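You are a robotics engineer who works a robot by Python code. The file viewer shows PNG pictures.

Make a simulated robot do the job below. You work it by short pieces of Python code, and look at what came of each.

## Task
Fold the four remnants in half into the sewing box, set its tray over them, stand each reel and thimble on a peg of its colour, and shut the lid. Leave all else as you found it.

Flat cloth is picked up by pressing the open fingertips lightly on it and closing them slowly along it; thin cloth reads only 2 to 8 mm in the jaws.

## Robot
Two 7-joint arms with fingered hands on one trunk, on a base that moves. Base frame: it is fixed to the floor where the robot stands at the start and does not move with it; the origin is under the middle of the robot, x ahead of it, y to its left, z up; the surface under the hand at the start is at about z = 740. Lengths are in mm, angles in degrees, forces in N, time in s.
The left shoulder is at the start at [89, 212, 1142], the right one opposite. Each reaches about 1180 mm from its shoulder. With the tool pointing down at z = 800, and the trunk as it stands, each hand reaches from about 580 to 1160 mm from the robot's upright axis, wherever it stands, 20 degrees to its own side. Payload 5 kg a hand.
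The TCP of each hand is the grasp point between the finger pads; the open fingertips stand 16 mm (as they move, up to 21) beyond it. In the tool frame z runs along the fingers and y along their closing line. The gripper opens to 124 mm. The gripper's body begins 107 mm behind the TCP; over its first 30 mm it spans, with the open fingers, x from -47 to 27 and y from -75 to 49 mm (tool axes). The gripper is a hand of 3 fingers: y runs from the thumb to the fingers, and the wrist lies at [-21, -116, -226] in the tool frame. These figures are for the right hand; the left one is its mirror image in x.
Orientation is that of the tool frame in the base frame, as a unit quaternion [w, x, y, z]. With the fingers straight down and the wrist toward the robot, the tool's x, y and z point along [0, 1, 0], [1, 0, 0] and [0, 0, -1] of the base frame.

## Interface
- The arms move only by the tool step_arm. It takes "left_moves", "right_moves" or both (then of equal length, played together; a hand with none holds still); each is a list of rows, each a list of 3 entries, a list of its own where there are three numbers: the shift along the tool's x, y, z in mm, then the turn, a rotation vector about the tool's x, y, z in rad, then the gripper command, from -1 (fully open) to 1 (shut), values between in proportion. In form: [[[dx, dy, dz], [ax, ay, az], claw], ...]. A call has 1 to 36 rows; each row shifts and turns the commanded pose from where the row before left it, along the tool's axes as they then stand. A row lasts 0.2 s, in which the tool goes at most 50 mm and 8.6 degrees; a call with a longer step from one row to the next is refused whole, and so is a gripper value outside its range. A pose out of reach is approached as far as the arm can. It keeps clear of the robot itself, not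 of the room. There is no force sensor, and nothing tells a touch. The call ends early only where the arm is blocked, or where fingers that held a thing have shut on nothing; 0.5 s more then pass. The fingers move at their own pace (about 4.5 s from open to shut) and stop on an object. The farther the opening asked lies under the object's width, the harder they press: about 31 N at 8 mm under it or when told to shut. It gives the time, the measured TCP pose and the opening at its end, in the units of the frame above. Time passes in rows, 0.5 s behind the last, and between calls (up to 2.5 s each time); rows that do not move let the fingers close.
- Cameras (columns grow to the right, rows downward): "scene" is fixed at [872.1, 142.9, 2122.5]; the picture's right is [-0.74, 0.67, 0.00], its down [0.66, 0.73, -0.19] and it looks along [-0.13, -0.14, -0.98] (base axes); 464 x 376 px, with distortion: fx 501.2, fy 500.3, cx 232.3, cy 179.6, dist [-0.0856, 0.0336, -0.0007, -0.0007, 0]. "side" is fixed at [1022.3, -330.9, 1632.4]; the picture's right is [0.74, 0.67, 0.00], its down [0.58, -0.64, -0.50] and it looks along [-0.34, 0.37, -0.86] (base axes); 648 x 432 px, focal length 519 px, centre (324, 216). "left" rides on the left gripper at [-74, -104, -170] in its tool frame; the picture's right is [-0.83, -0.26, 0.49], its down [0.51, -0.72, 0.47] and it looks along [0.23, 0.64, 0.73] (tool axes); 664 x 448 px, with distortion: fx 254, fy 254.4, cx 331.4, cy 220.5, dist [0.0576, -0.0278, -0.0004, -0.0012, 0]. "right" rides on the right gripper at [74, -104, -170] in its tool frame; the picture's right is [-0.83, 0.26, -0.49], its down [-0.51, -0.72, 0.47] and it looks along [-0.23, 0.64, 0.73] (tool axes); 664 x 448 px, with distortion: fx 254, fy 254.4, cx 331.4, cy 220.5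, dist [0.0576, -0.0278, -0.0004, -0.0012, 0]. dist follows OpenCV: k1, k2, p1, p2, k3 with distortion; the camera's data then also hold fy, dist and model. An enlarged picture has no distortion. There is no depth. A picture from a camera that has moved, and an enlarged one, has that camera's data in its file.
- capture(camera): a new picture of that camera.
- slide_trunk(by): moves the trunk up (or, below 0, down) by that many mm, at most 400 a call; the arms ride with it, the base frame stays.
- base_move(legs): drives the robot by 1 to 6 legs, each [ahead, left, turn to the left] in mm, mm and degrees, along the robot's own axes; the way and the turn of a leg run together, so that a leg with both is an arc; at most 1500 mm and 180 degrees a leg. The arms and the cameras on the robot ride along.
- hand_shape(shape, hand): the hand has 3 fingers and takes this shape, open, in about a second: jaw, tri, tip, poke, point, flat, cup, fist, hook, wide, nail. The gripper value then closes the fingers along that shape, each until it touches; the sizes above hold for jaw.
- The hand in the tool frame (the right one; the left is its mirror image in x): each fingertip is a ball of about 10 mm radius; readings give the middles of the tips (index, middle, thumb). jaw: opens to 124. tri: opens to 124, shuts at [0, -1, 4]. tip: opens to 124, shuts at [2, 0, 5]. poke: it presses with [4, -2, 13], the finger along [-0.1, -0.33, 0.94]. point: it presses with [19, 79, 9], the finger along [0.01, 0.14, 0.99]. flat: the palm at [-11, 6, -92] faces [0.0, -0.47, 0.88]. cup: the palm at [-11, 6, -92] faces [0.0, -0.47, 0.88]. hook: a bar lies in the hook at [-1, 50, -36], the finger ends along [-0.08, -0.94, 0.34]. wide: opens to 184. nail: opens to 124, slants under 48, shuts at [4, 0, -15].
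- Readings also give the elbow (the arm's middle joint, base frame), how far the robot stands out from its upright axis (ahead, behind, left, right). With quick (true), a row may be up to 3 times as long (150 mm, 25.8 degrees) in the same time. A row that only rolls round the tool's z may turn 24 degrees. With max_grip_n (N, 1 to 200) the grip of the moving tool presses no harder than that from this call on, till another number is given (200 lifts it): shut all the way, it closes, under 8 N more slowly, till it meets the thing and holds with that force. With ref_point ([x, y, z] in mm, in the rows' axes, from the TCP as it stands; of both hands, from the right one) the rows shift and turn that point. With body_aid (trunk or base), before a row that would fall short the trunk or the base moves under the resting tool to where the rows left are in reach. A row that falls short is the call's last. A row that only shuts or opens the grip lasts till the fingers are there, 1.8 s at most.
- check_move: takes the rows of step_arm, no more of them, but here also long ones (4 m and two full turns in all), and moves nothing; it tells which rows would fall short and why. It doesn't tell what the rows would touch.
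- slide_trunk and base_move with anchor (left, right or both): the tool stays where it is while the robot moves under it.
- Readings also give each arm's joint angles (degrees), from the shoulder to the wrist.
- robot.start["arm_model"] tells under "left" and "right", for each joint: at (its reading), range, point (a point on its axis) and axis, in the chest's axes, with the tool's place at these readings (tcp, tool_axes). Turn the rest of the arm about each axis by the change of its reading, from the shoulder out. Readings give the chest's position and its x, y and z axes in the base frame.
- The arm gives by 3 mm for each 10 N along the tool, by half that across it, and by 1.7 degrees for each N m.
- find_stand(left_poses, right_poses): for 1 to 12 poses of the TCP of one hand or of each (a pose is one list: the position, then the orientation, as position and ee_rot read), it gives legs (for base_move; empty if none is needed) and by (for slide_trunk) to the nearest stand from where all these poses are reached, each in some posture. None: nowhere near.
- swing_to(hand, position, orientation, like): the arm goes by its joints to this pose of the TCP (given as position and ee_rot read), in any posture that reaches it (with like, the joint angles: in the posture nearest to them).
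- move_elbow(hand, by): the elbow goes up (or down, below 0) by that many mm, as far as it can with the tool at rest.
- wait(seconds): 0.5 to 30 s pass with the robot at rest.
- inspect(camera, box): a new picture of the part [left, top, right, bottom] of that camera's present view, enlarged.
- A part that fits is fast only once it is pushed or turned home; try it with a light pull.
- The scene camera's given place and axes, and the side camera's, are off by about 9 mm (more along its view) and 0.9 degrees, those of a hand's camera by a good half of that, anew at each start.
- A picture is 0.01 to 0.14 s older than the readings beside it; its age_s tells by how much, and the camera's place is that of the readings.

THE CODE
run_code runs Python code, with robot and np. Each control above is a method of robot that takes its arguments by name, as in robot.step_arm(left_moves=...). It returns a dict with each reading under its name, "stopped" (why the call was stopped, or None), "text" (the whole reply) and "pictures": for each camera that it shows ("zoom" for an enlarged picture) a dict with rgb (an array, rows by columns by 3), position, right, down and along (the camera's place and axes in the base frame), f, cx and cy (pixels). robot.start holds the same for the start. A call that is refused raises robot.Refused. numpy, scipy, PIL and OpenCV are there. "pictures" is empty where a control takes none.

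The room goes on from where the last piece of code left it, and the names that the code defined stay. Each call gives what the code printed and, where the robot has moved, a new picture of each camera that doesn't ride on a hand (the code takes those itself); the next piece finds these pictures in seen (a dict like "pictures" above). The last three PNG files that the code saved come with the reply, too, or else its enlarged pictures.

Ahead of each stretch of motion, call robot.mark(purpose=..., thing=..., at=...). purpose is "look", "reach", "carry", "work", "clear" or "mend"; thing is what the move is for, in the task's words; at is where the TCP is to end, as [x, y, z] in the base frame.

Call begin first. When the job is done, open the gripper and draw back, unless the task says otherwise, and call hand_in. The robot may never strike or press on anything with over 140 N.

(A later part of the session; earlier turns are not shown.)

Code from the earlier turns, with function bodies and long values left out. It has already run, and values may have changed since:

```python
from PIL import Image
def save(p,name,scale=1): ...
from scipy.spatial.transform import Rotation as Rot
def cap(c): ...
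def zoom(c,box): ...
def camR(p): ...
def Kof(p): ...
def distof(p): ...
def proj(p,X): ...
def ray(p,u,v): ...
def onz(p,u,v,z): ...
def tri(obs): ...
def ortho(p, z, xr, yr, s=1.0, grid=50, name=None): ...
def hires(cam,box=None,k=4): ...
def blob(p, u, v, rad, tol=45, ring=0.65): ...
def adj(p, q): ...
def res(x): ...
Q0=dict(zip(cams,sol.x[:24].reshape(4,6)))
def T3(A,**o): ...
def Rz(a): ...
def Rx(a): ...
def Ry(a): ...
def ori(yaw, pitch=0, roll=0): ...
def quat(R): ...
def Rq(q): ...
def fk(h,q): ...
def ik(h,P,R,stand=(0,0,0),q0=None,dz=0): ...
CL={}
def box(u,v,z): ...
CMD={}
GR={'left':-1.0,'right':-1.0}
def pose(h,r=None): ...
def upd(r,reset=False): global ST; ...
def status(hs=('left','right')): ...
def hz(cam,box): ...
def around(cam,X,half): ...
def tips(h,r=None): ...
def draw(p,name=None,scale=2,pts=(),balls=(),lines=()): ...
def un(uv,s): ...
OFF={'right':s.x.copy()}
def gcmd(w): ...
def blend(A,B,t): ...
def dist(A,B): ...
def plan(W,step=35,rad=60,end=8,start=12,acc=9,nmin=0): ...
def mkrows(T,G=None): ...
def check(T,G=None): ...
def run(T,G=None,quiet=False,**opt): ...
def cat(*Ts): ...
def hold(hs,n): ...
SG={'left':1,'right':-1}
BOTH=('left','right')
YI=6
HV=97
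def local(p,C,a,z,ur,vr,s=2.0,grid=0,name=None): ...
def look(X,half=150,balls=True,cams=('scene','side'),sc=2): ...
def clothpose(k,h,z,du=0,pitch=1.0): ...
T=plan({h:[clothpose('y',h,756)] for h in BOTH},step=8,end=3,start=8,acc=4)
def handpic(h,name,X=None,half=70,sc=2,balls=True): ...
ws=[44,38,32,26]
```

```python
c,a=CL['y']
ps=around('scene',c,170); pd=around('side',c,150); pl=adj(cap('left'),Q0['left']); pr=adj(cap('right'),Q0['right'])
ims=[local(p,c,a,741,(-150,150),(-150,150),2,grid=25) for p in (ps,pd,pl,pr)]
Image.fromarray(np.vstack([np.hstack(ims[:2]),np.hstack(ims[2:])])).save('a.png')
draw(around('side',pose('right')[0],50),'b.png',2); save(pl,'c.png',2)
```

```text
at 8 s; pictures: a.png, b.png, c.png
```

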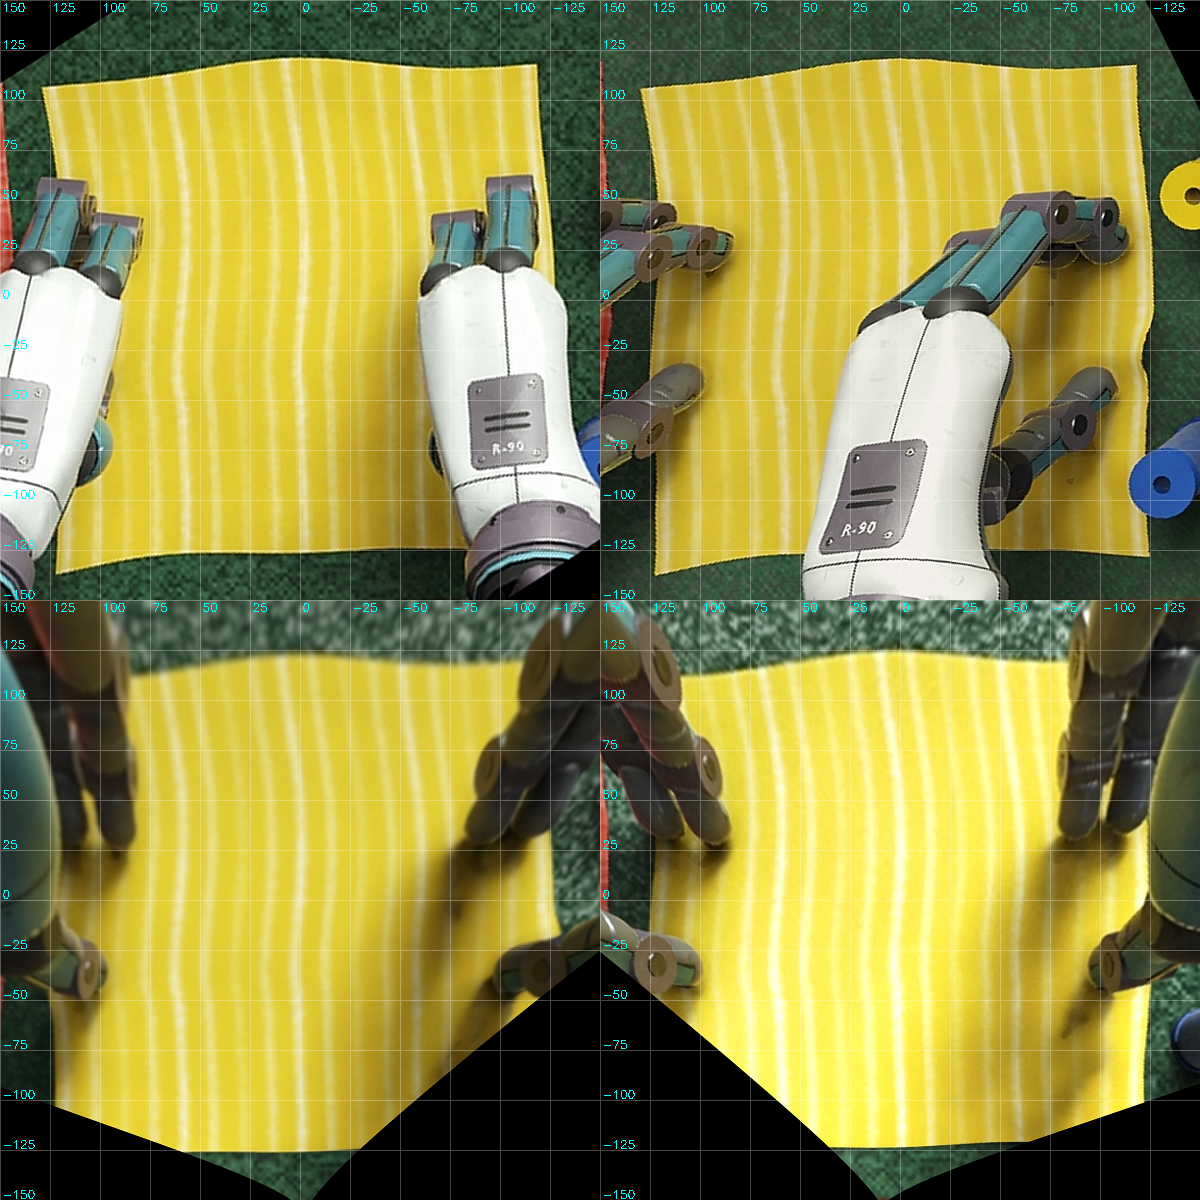

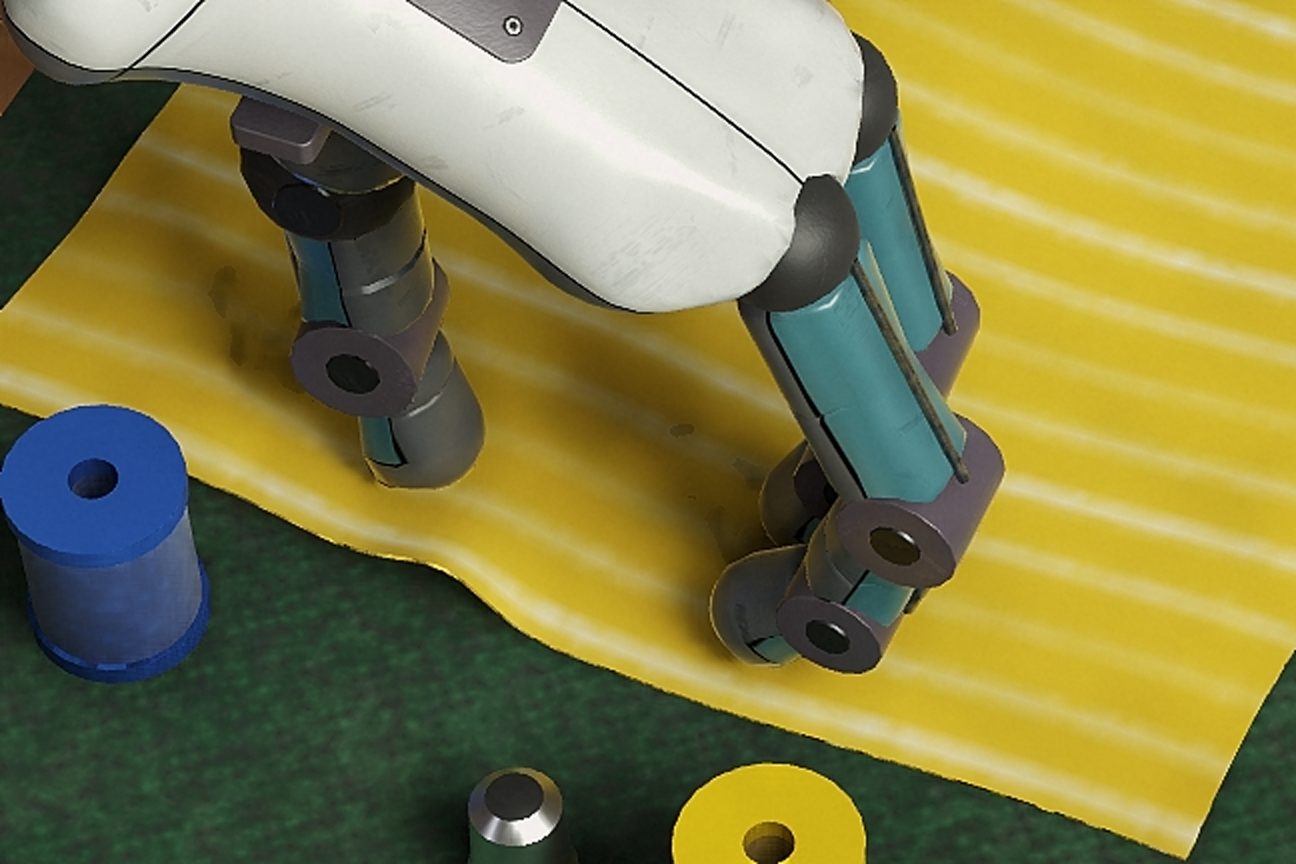

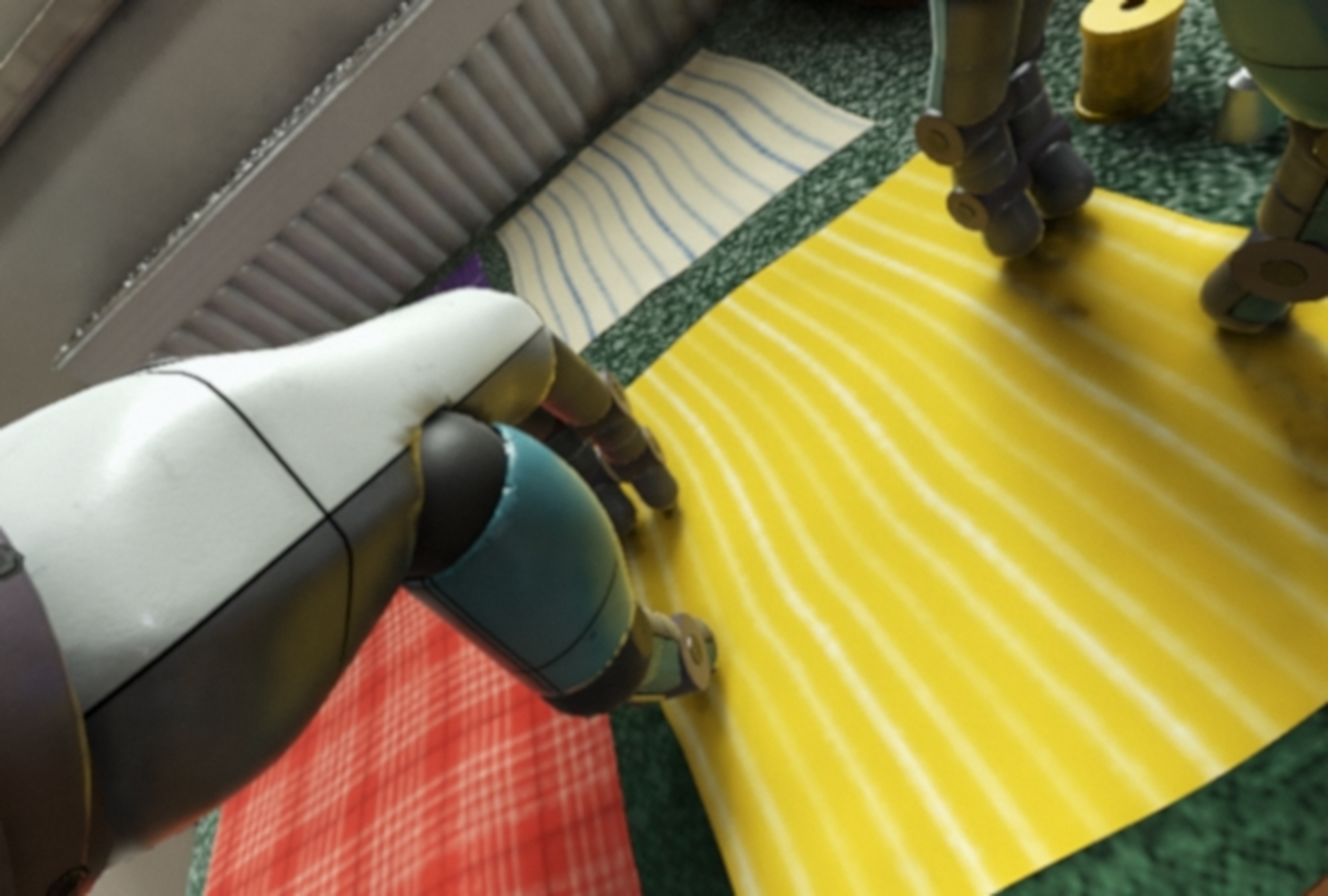

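```python
GR['left']=gcmd(44); GR['right']=gcmd(44)
W={'left':[clothpose('y','left',763,-3,0.3),clothpose('y','left',761,-8,0),clothpose('y','left',757,-8,0)],
   'right':[clothpose('y','right',760,0,0.5),clothpose('y','right',759.5,0,-0.3),clothpose('y','right',758,0,-0.5)]}
robot.mark(purpose='mend',thing='yellow remnant',at=[float(x) for x in W['left'][-1][0]])
run(plan(W,step=4,rad=3,start=5,end=3,acc=3))
def cop(h):
    P,R=pose(h); d=P-CMD[h][0]; w=CMD[h][1].T@np.degrees(Rot.from_matrix(R@CMD[h][1].T).as_rotvec()); F=d[2]/0.3
    print(h,'F~',round(F,1),'turn in tool axes',w,'centre of pressure y~',round(-w[0]/1.7/max(F,1)*1000))
cop('left'); cop('right')
c,a=CL['y']
ps=around('scene',c,170); pd=around('side',c,150)
Image.fromarray(np.hstack([local(p,c,a,741,(-150,150),(-150,150),2,grid=25) for p in (ps,pd)])).save('a.png')
```

```text
t 9.5 stopped None base [-72.4, -37.6, 16.1] chest [-9.3, -18.9, 1152.6]
  left [463.4 298.8 758.7] meas-cmd [0.2  0.04 1.7 ] rot [-0.05 -0.41  0.14] gap 43.9 tips [[-8.2, 32.0, 5.9], [16.0, 32.1, 5.2], [0.5, -32.8, 3.9]] q [51.0, 40.0, -28.0, 132.0, 25.0, -90.0, 40.0]
  right [523.1 118.6 759.2] meas-cmd [-0.36  0.66  1.2 ] rot [ 0.16 -0.3  -0.08] gap 44.2 tips [[7.3, 31.3, 4.6], [-15.3, 30.8, 5.6], [0.3, -32.9, 3.5]] q [79.0, 35.0, -64.0, 127.0, 24.0, -94.0, 66.0]
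left F~ 5.7 turn in tool axes [-0.4  -0.12 -0.14] centre of pressure y~ 41
right F~ 4.0 turn in tool axes [-0.34  0.03  0.08] centre of pressure y~ 50
at 10 s; pictures: scene, side, a.png
```

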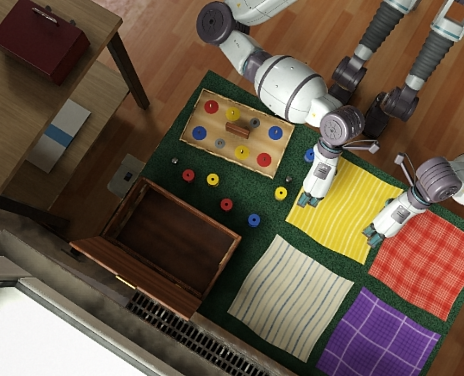

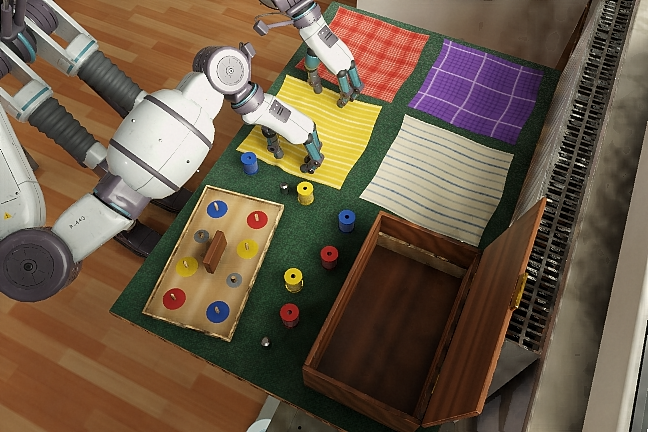

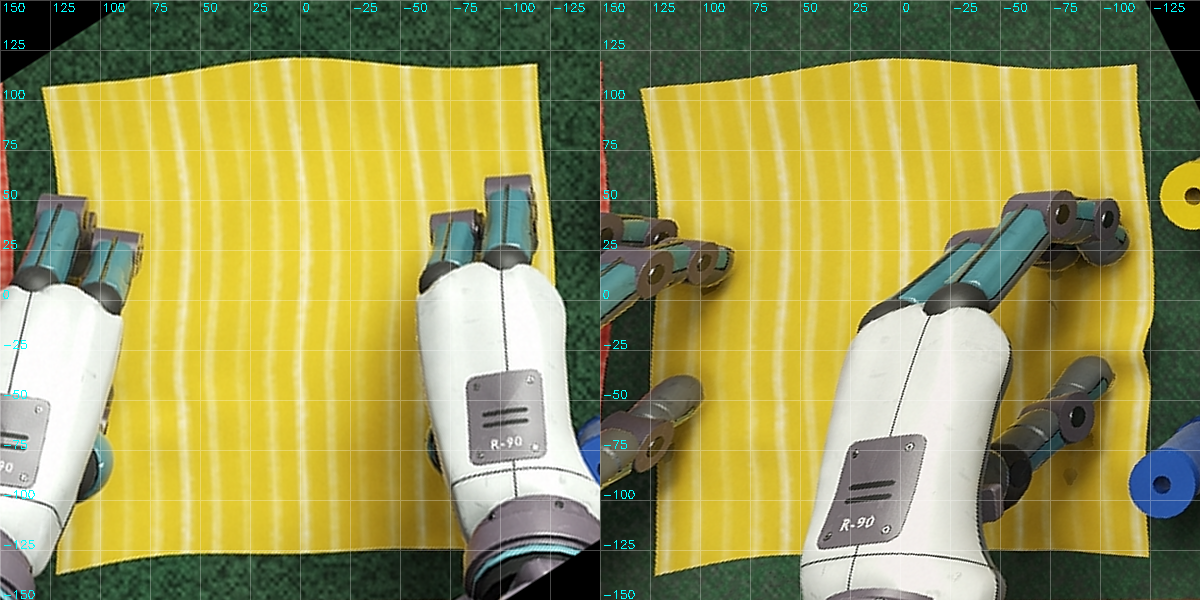

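```python
robot.mark(purpose='work',thing='yellow remnant',at=[float(x) for x in CMD['right'][0]])
pl_=clothpose('y','left',756.6,-8,0.7); pr_=clothpose('y','right',757.2,0,0.4)
run({'left':[pl_]*3,'right':[pr_]*3},[gcmd(44),1,1])
cop('left'); cop('right')
ps=around('scene',c,170); pd=around('side',c,150)
Image.fromarray(np.hstack([local(p,c,a,741,(-150,150),(-150,150),2,grid=25) for p in (ps,pd)])).save('a.png')
handpic('left','b.png',balls=False); handpic('right','c.png',balls=False);
```

```text
t 13.6 stopped None base [-72.4, -37.6, 16.1] chest [-9.6, -19.3, 1152.7]
  left [462.2 298.5 758.2] meas-cmd [-1.   -0.26  1.6 ] rot [-0.08  0.21  0.14] gap 0.0 tips [[-9.0, 2.3, 5.1], [15.0, -2.5, 2.2], [0.8, -7.7, 4.9]] q [51.0, 40.0, -28.0, 132.0, 25.0, -90.0, 40.0]
  right [523.6 118.2 756.8] meas-cmd [ 0.14  0.26 -0.4 ] rot [ 0.23  0.11 -0.08] gap 3.4 tips [[9.3, 12.0, 2.7], [-14.3, -4.2, 1.5], [2.0, 0.3, -1.5]] q [79.0, 35.0, -64.0, 127.0, 24.0, -94.0, 66.0]
left F~ 5.3 turn in tool axes [ 0.22 -0.04 -0.14] centre of pressure y~ -24
right F~ -1.3 turn in tool axes [0.02 0.26 0.08] centre of pressure y~ -12
at 14 s; pictures: scene, side, a.png, b.png, c.png
```

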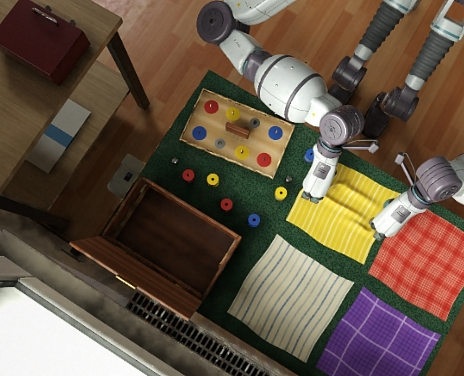

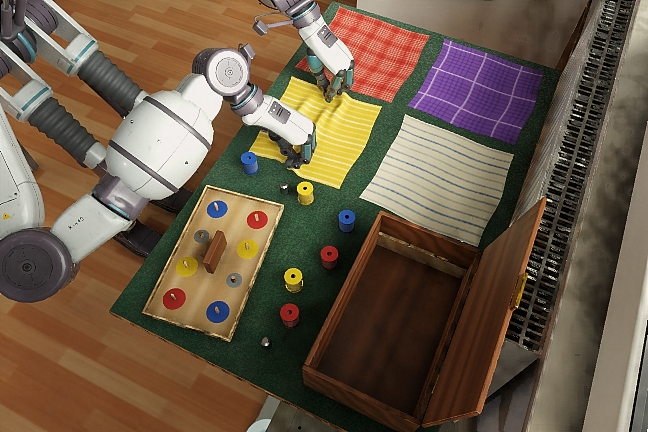

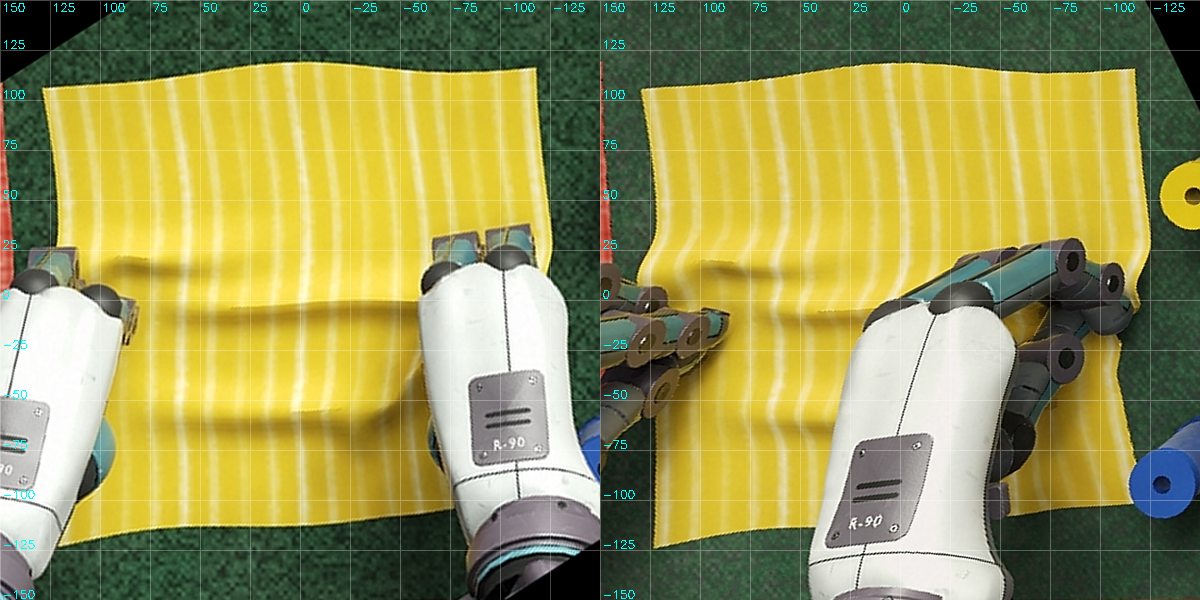

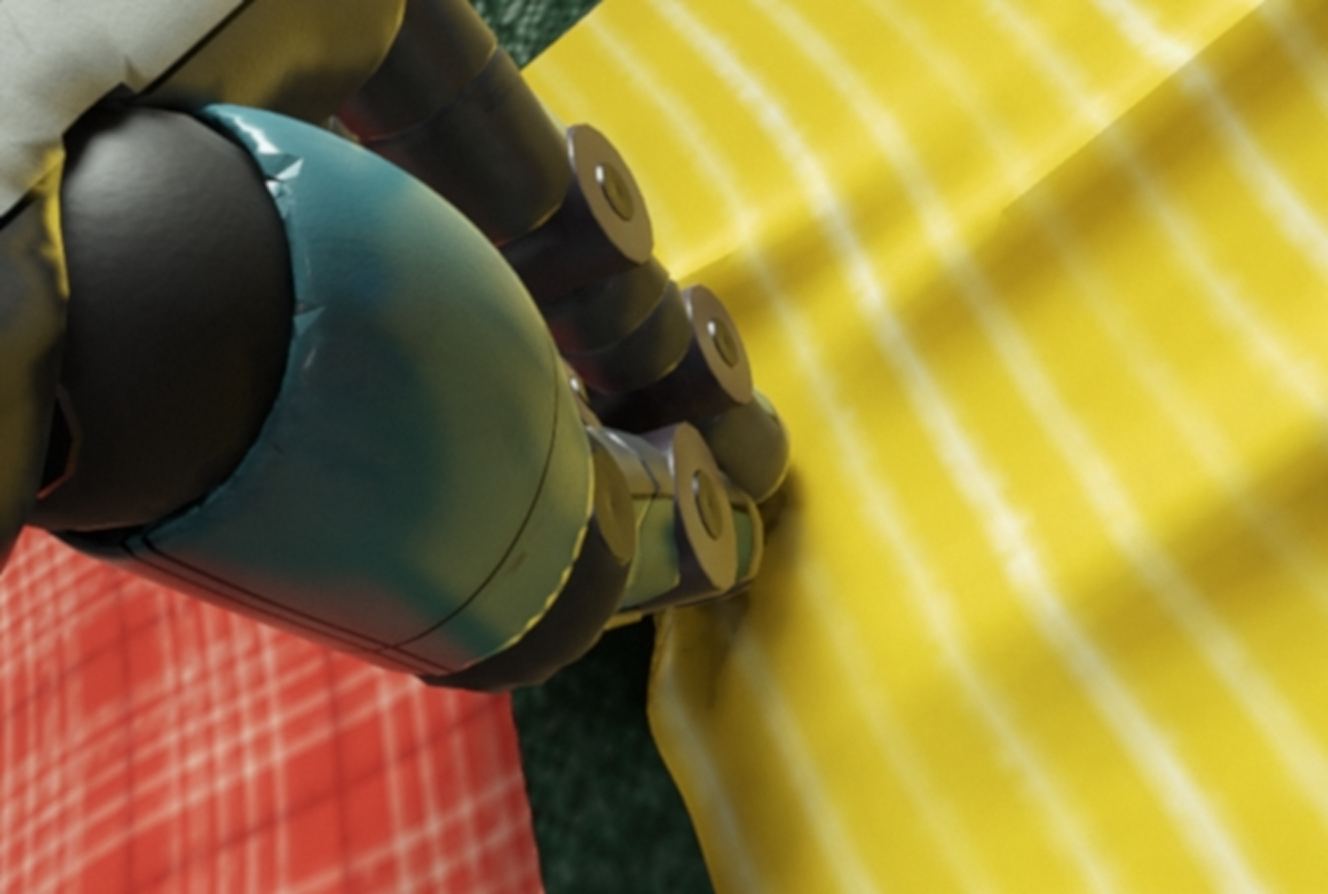

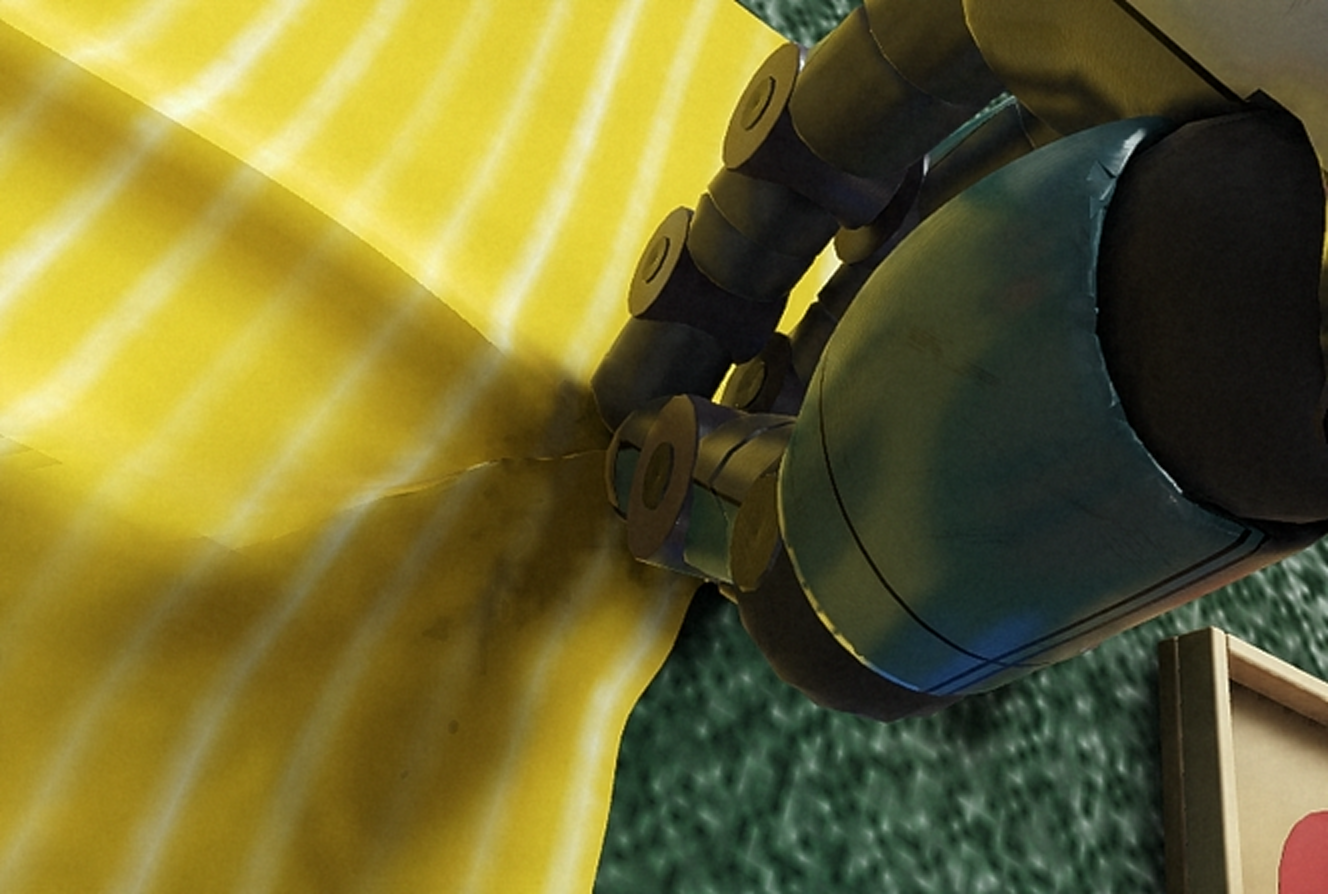

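```python
a1=draw(around('side',pose('right')[0],40),None,1.4); a2=draw(around('side',pose('left')[0],40),None,1.4)
Image.fromarray(np.vstack([a1,a2])).save('a.png')
b1=draw(around('left',pose('right')[0],45),None,1.4); b2=draw(around('right',pose('left')[0],45),None,1.4)
Image.fromarray(np.vstack([b1,b2])).save('b.png')
```

```text
at 14 s; pictures: a.png, b.png
```

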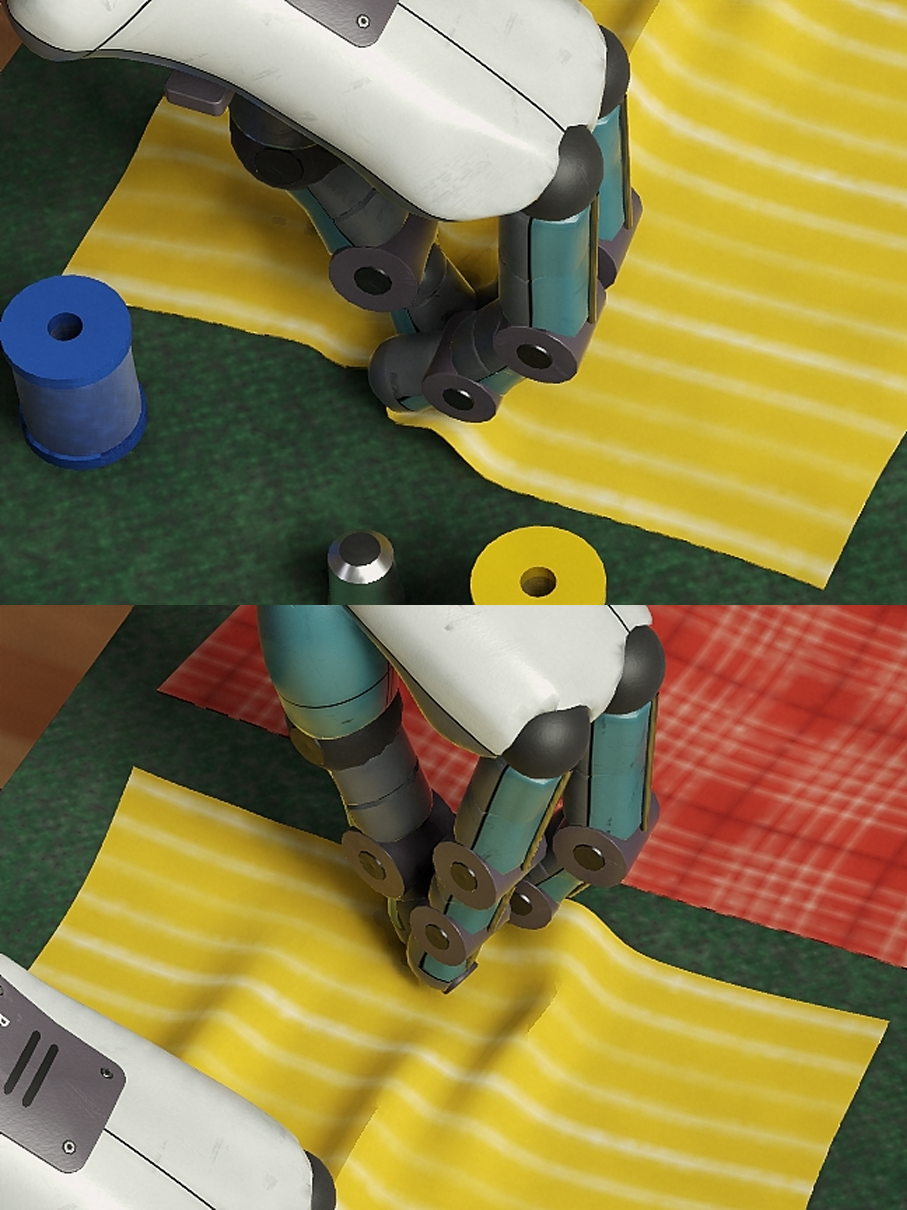

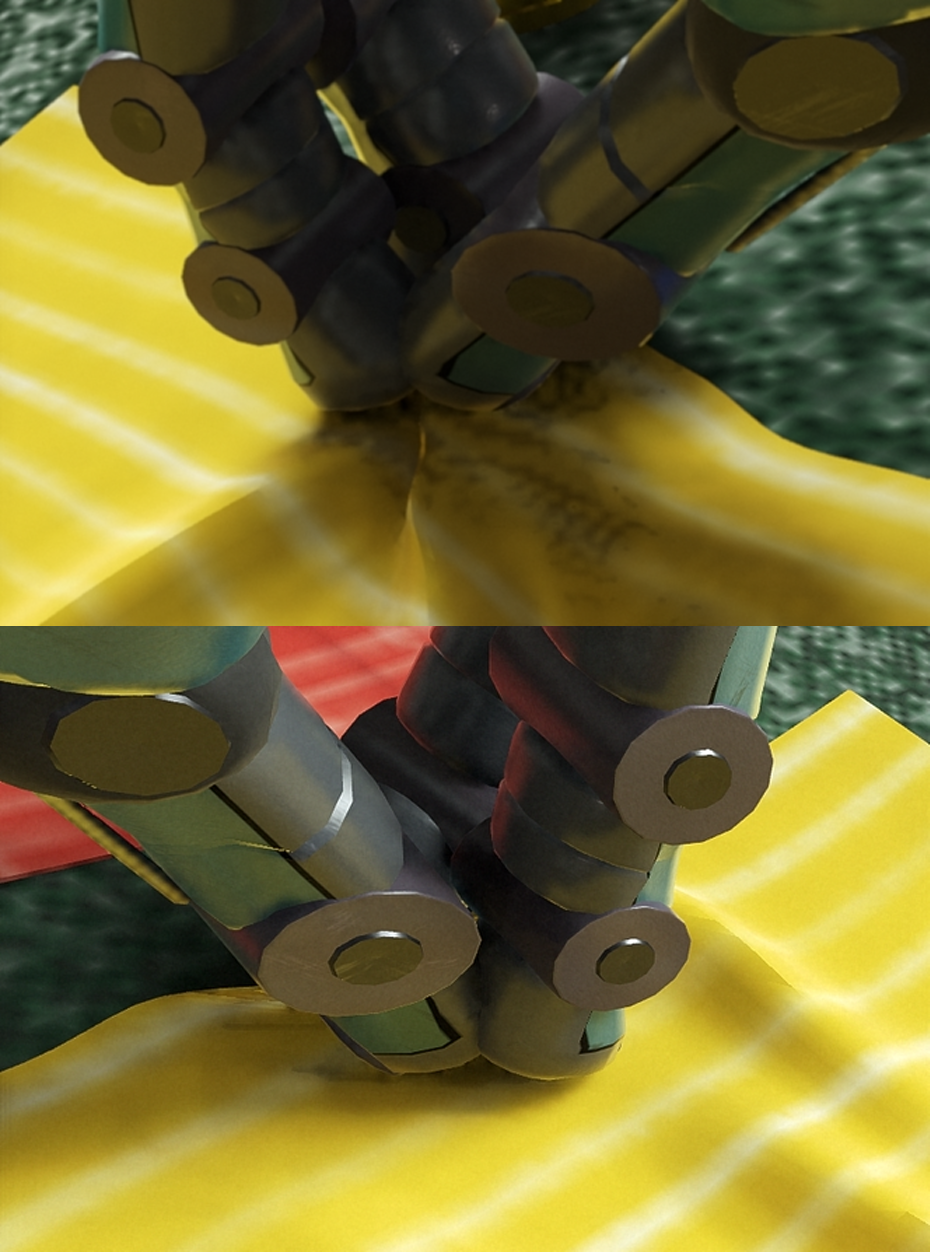

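```python
robot.mark(purpose='mend',thing='yellow remnant',at=[float(x) for x in clothpose('y','left',754.5,-6,0)[0]])
T=plan({'left':[clothpose('y','left',778,-7,0.3),clothpose('y','left',778,-6,0),clothpose('y','left',754.5,-6,0)]},step=6,rad=2,start=8,end=3,acc=4,nmin=14)
print(len(T['left']))
run(T,[1]+[gcmd(56)]*20)
cop('left')
ps=around('scene',c,170); pd=around('side',c,150)
Image.fromarray(np.hstack([local(p,c,a,741,(-150,150),(-150,150),2,grid=25) for p in (ps,pd)])).save('a.png')
draw(around('right',pose('left')[0],55),'b.png',1.6);
```

```text
14
t 16.5 stopped None base [-72.4, -37.5, 16.1] chest [-9.7, -19.4, 1152.7]
  left [465.2 298.9 758.6] meas-cmd [ 0.07 -0.41  4.1 ] rot [ 0.04 -0.48  0.14] gap 55.6 tips [[-8.7, 37.6, 4.9], [16.3, 37.1, 3.3], [-0.5, -39.0, 3.7]] q [51.0, 40.0, -28.0, 132.0, 25.0, -90.0, 40.0]
left F~ 13.7 turn in tool axes [-0.48 -0.04 -0.14] centre of pressure y~ 21
at 17 s; pictures: scene, side, a.png, b.png
```

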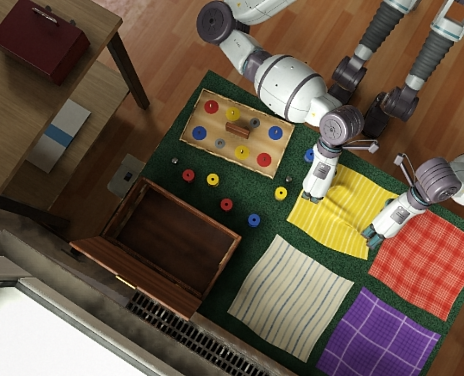

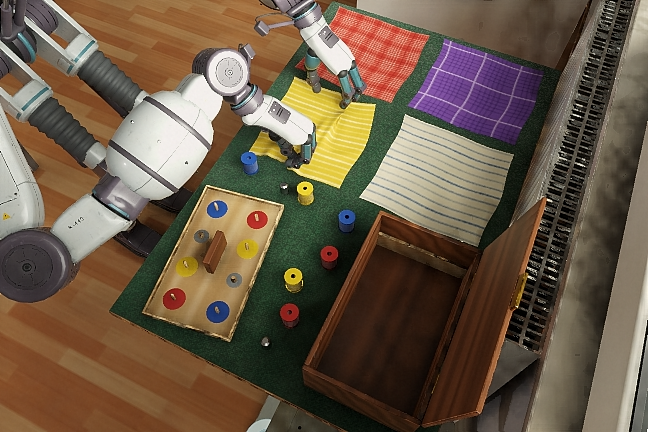

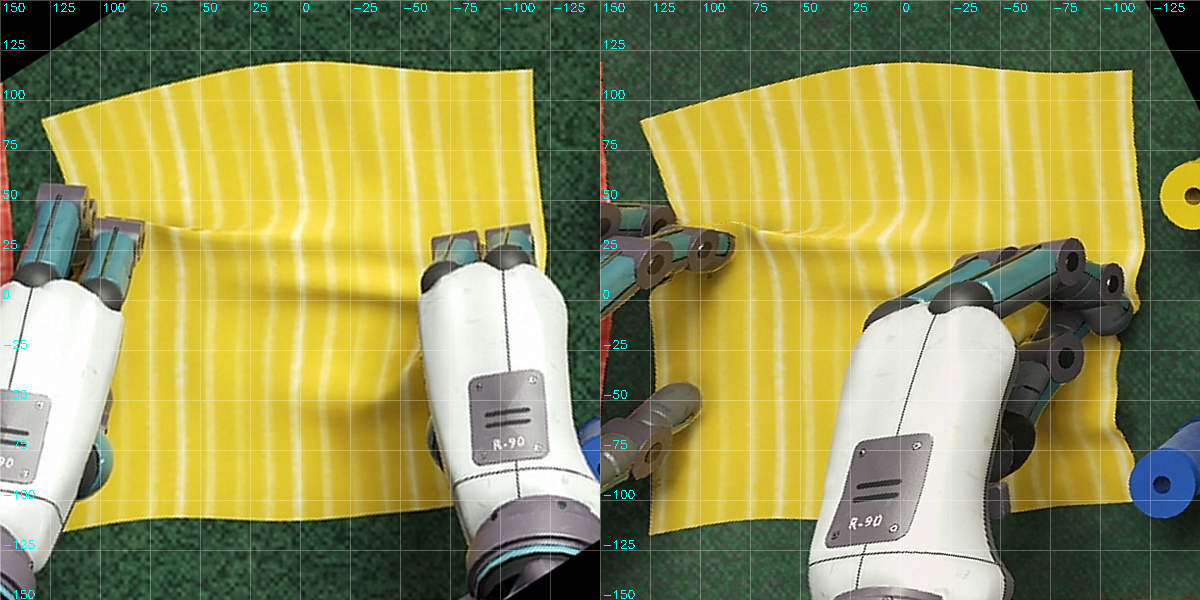

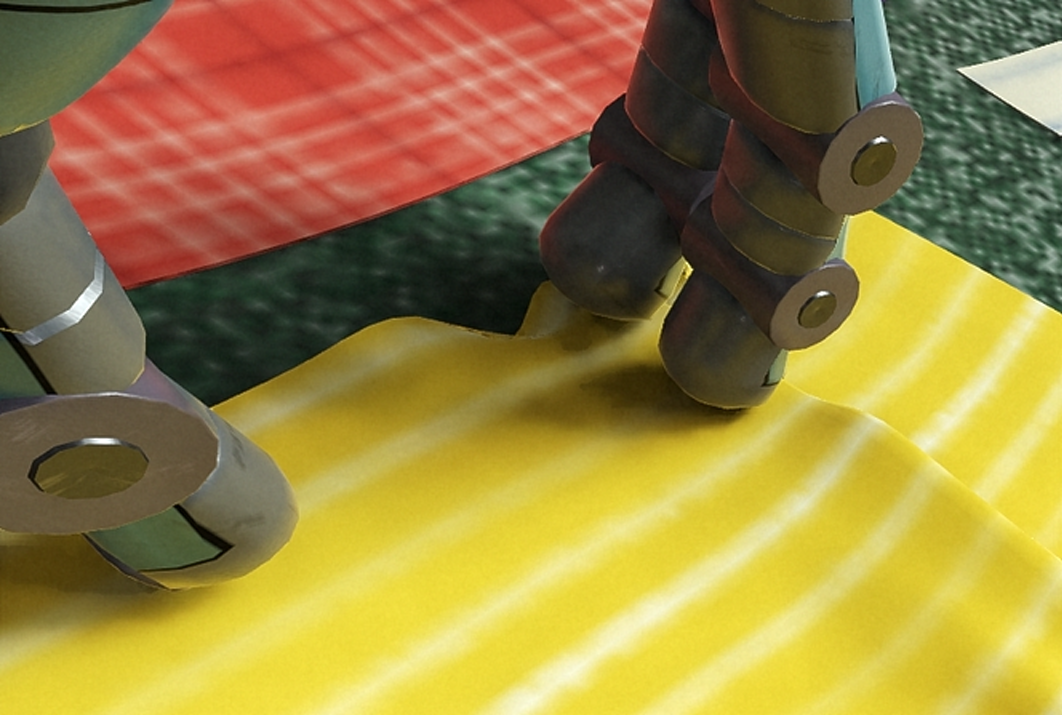

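```python
draw(around('side',pose('left')[0]+[20,-20,-10],55),'a.png',2); handpic('left','b.png',balls=False,half=60);
draw(around('scene',pose('left')[0]+[30,-30,-10],70),'c.png',2.4);
```

```text
at 17 s; pictures: a.png, b.png, c.png
```

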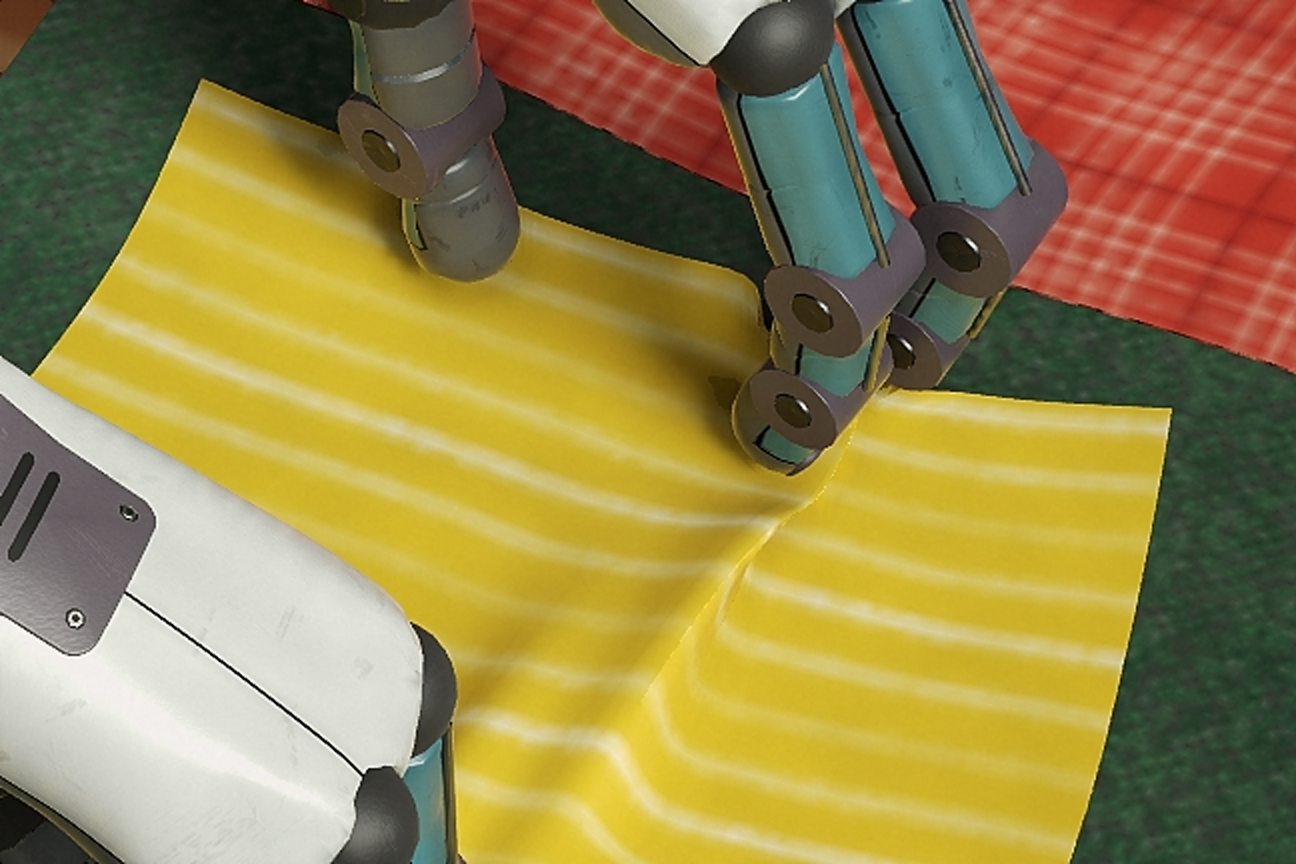

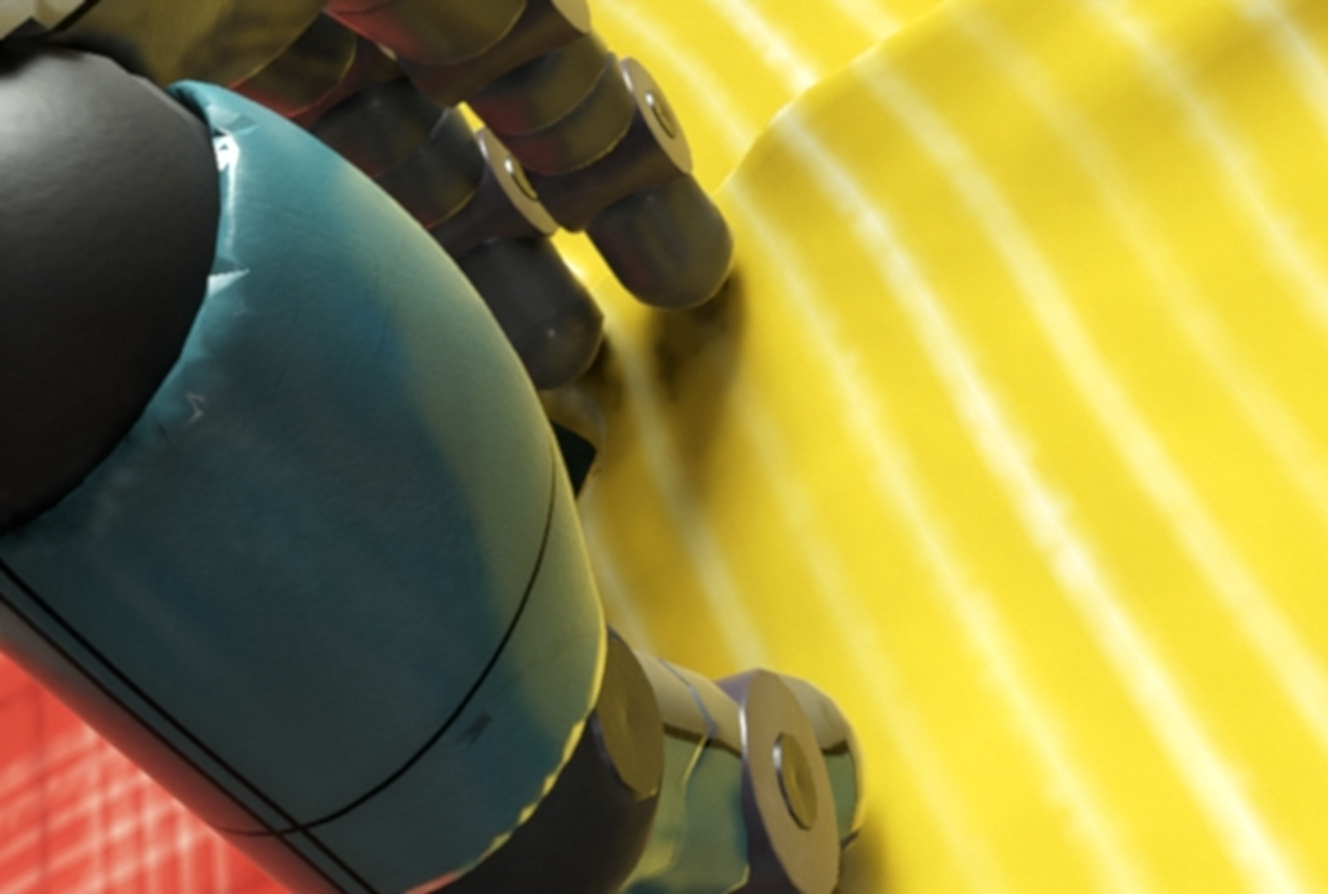

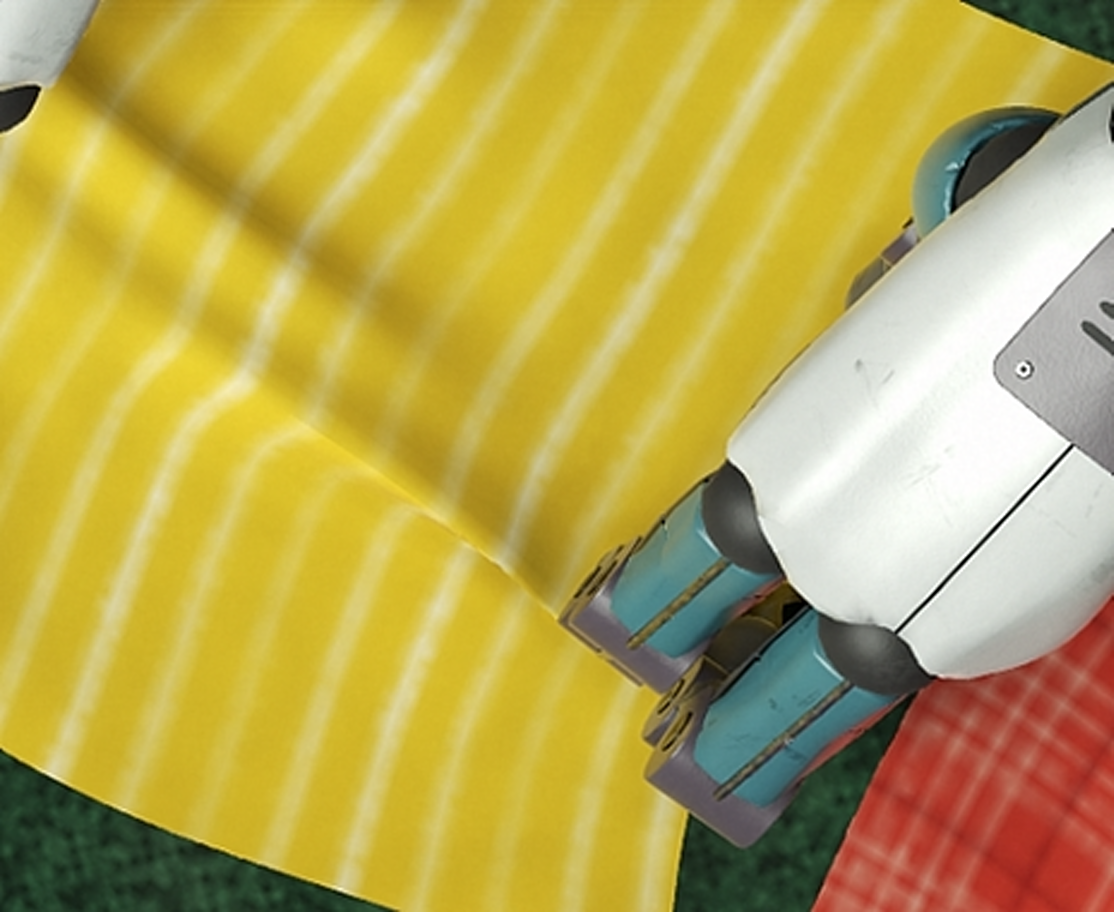

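```python
robot.mark(purpose='mend',thing='yellow remnant',at=[float(x) for x in clothpose('y','left',754.5,9,0)[0]])
tr=[clothpose('y','left',z,u,0) for z,u in [(760,-6),(764,-6),(766,-3),(766,0),(766,3),(765,6),(763,8),(760,9),(757,9),(755,9),(754.5,9)]]
run({'left':tr},[gcmd(56),gcmd(30)])
cop('left')
draw(around('right',pose('left')[0],55),'a.png',1.6);
robot.mark(purpose='work',thing='yellow remnant',at=[float(x) for x in CMD['left'][0]])
run(hold(['left'],1),1); cop('left')
ps=around('scene',c,170); pd=around('side',c,150)
Image.fromarray(np.hstack([local(p,c,a,741,(-150,150),(-150,150),2,grid=25) for p in (ps,pd)])).save('c.png')
draw(around('right',pose('left')[0],55),'b.png',1.6);
```

```text
t 19.1 stopped None base [-72.4, -37.6, 16.1] chest [-9.7, -19.4, 1152.7]
  left [480.4 303.  759. ] meas-cmd [ 0.86 -0.44  4.5 ] rot [ 0.04 -0.48  0.23] gap 28.9 tips [[-8.2, 24.8, 4.4], [16.4, 24.0, 4.7], [-0.5, -25.6, 4.4]] q [53.0, 39.0, -28.0, 130.0, 25.0, -90.0, 39.0]
left F~ 15.0 turn in tool axes [-0.48 -0.04 -0.23] centre of pressure y~ 19
t 21.2 stopped None base [-72.4, -37.5, 16.1] chest [-9.4, -19.3, 1152.6]
  left [480.1 303.3 756. ] meas-cmd [ 0.56 -0.14  1.5 ] rot [ 0.01 -0.16  0.14] gap 6.5 tips [[-8.4, 13.5, 3.1], [15.1, 1.0, 0.3], [-1.2, 1.7, -2.2]] q [53.0, 39.0, -28.0, 130.0, 26.0, -90.0, 39.0]
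left F~ 5.0 turn in tool axes [-0.16 -0.01 -0.14] centre of pressure y~ 19
at 21 s; pictures: scene, side, a.png, c.png, b.png
```

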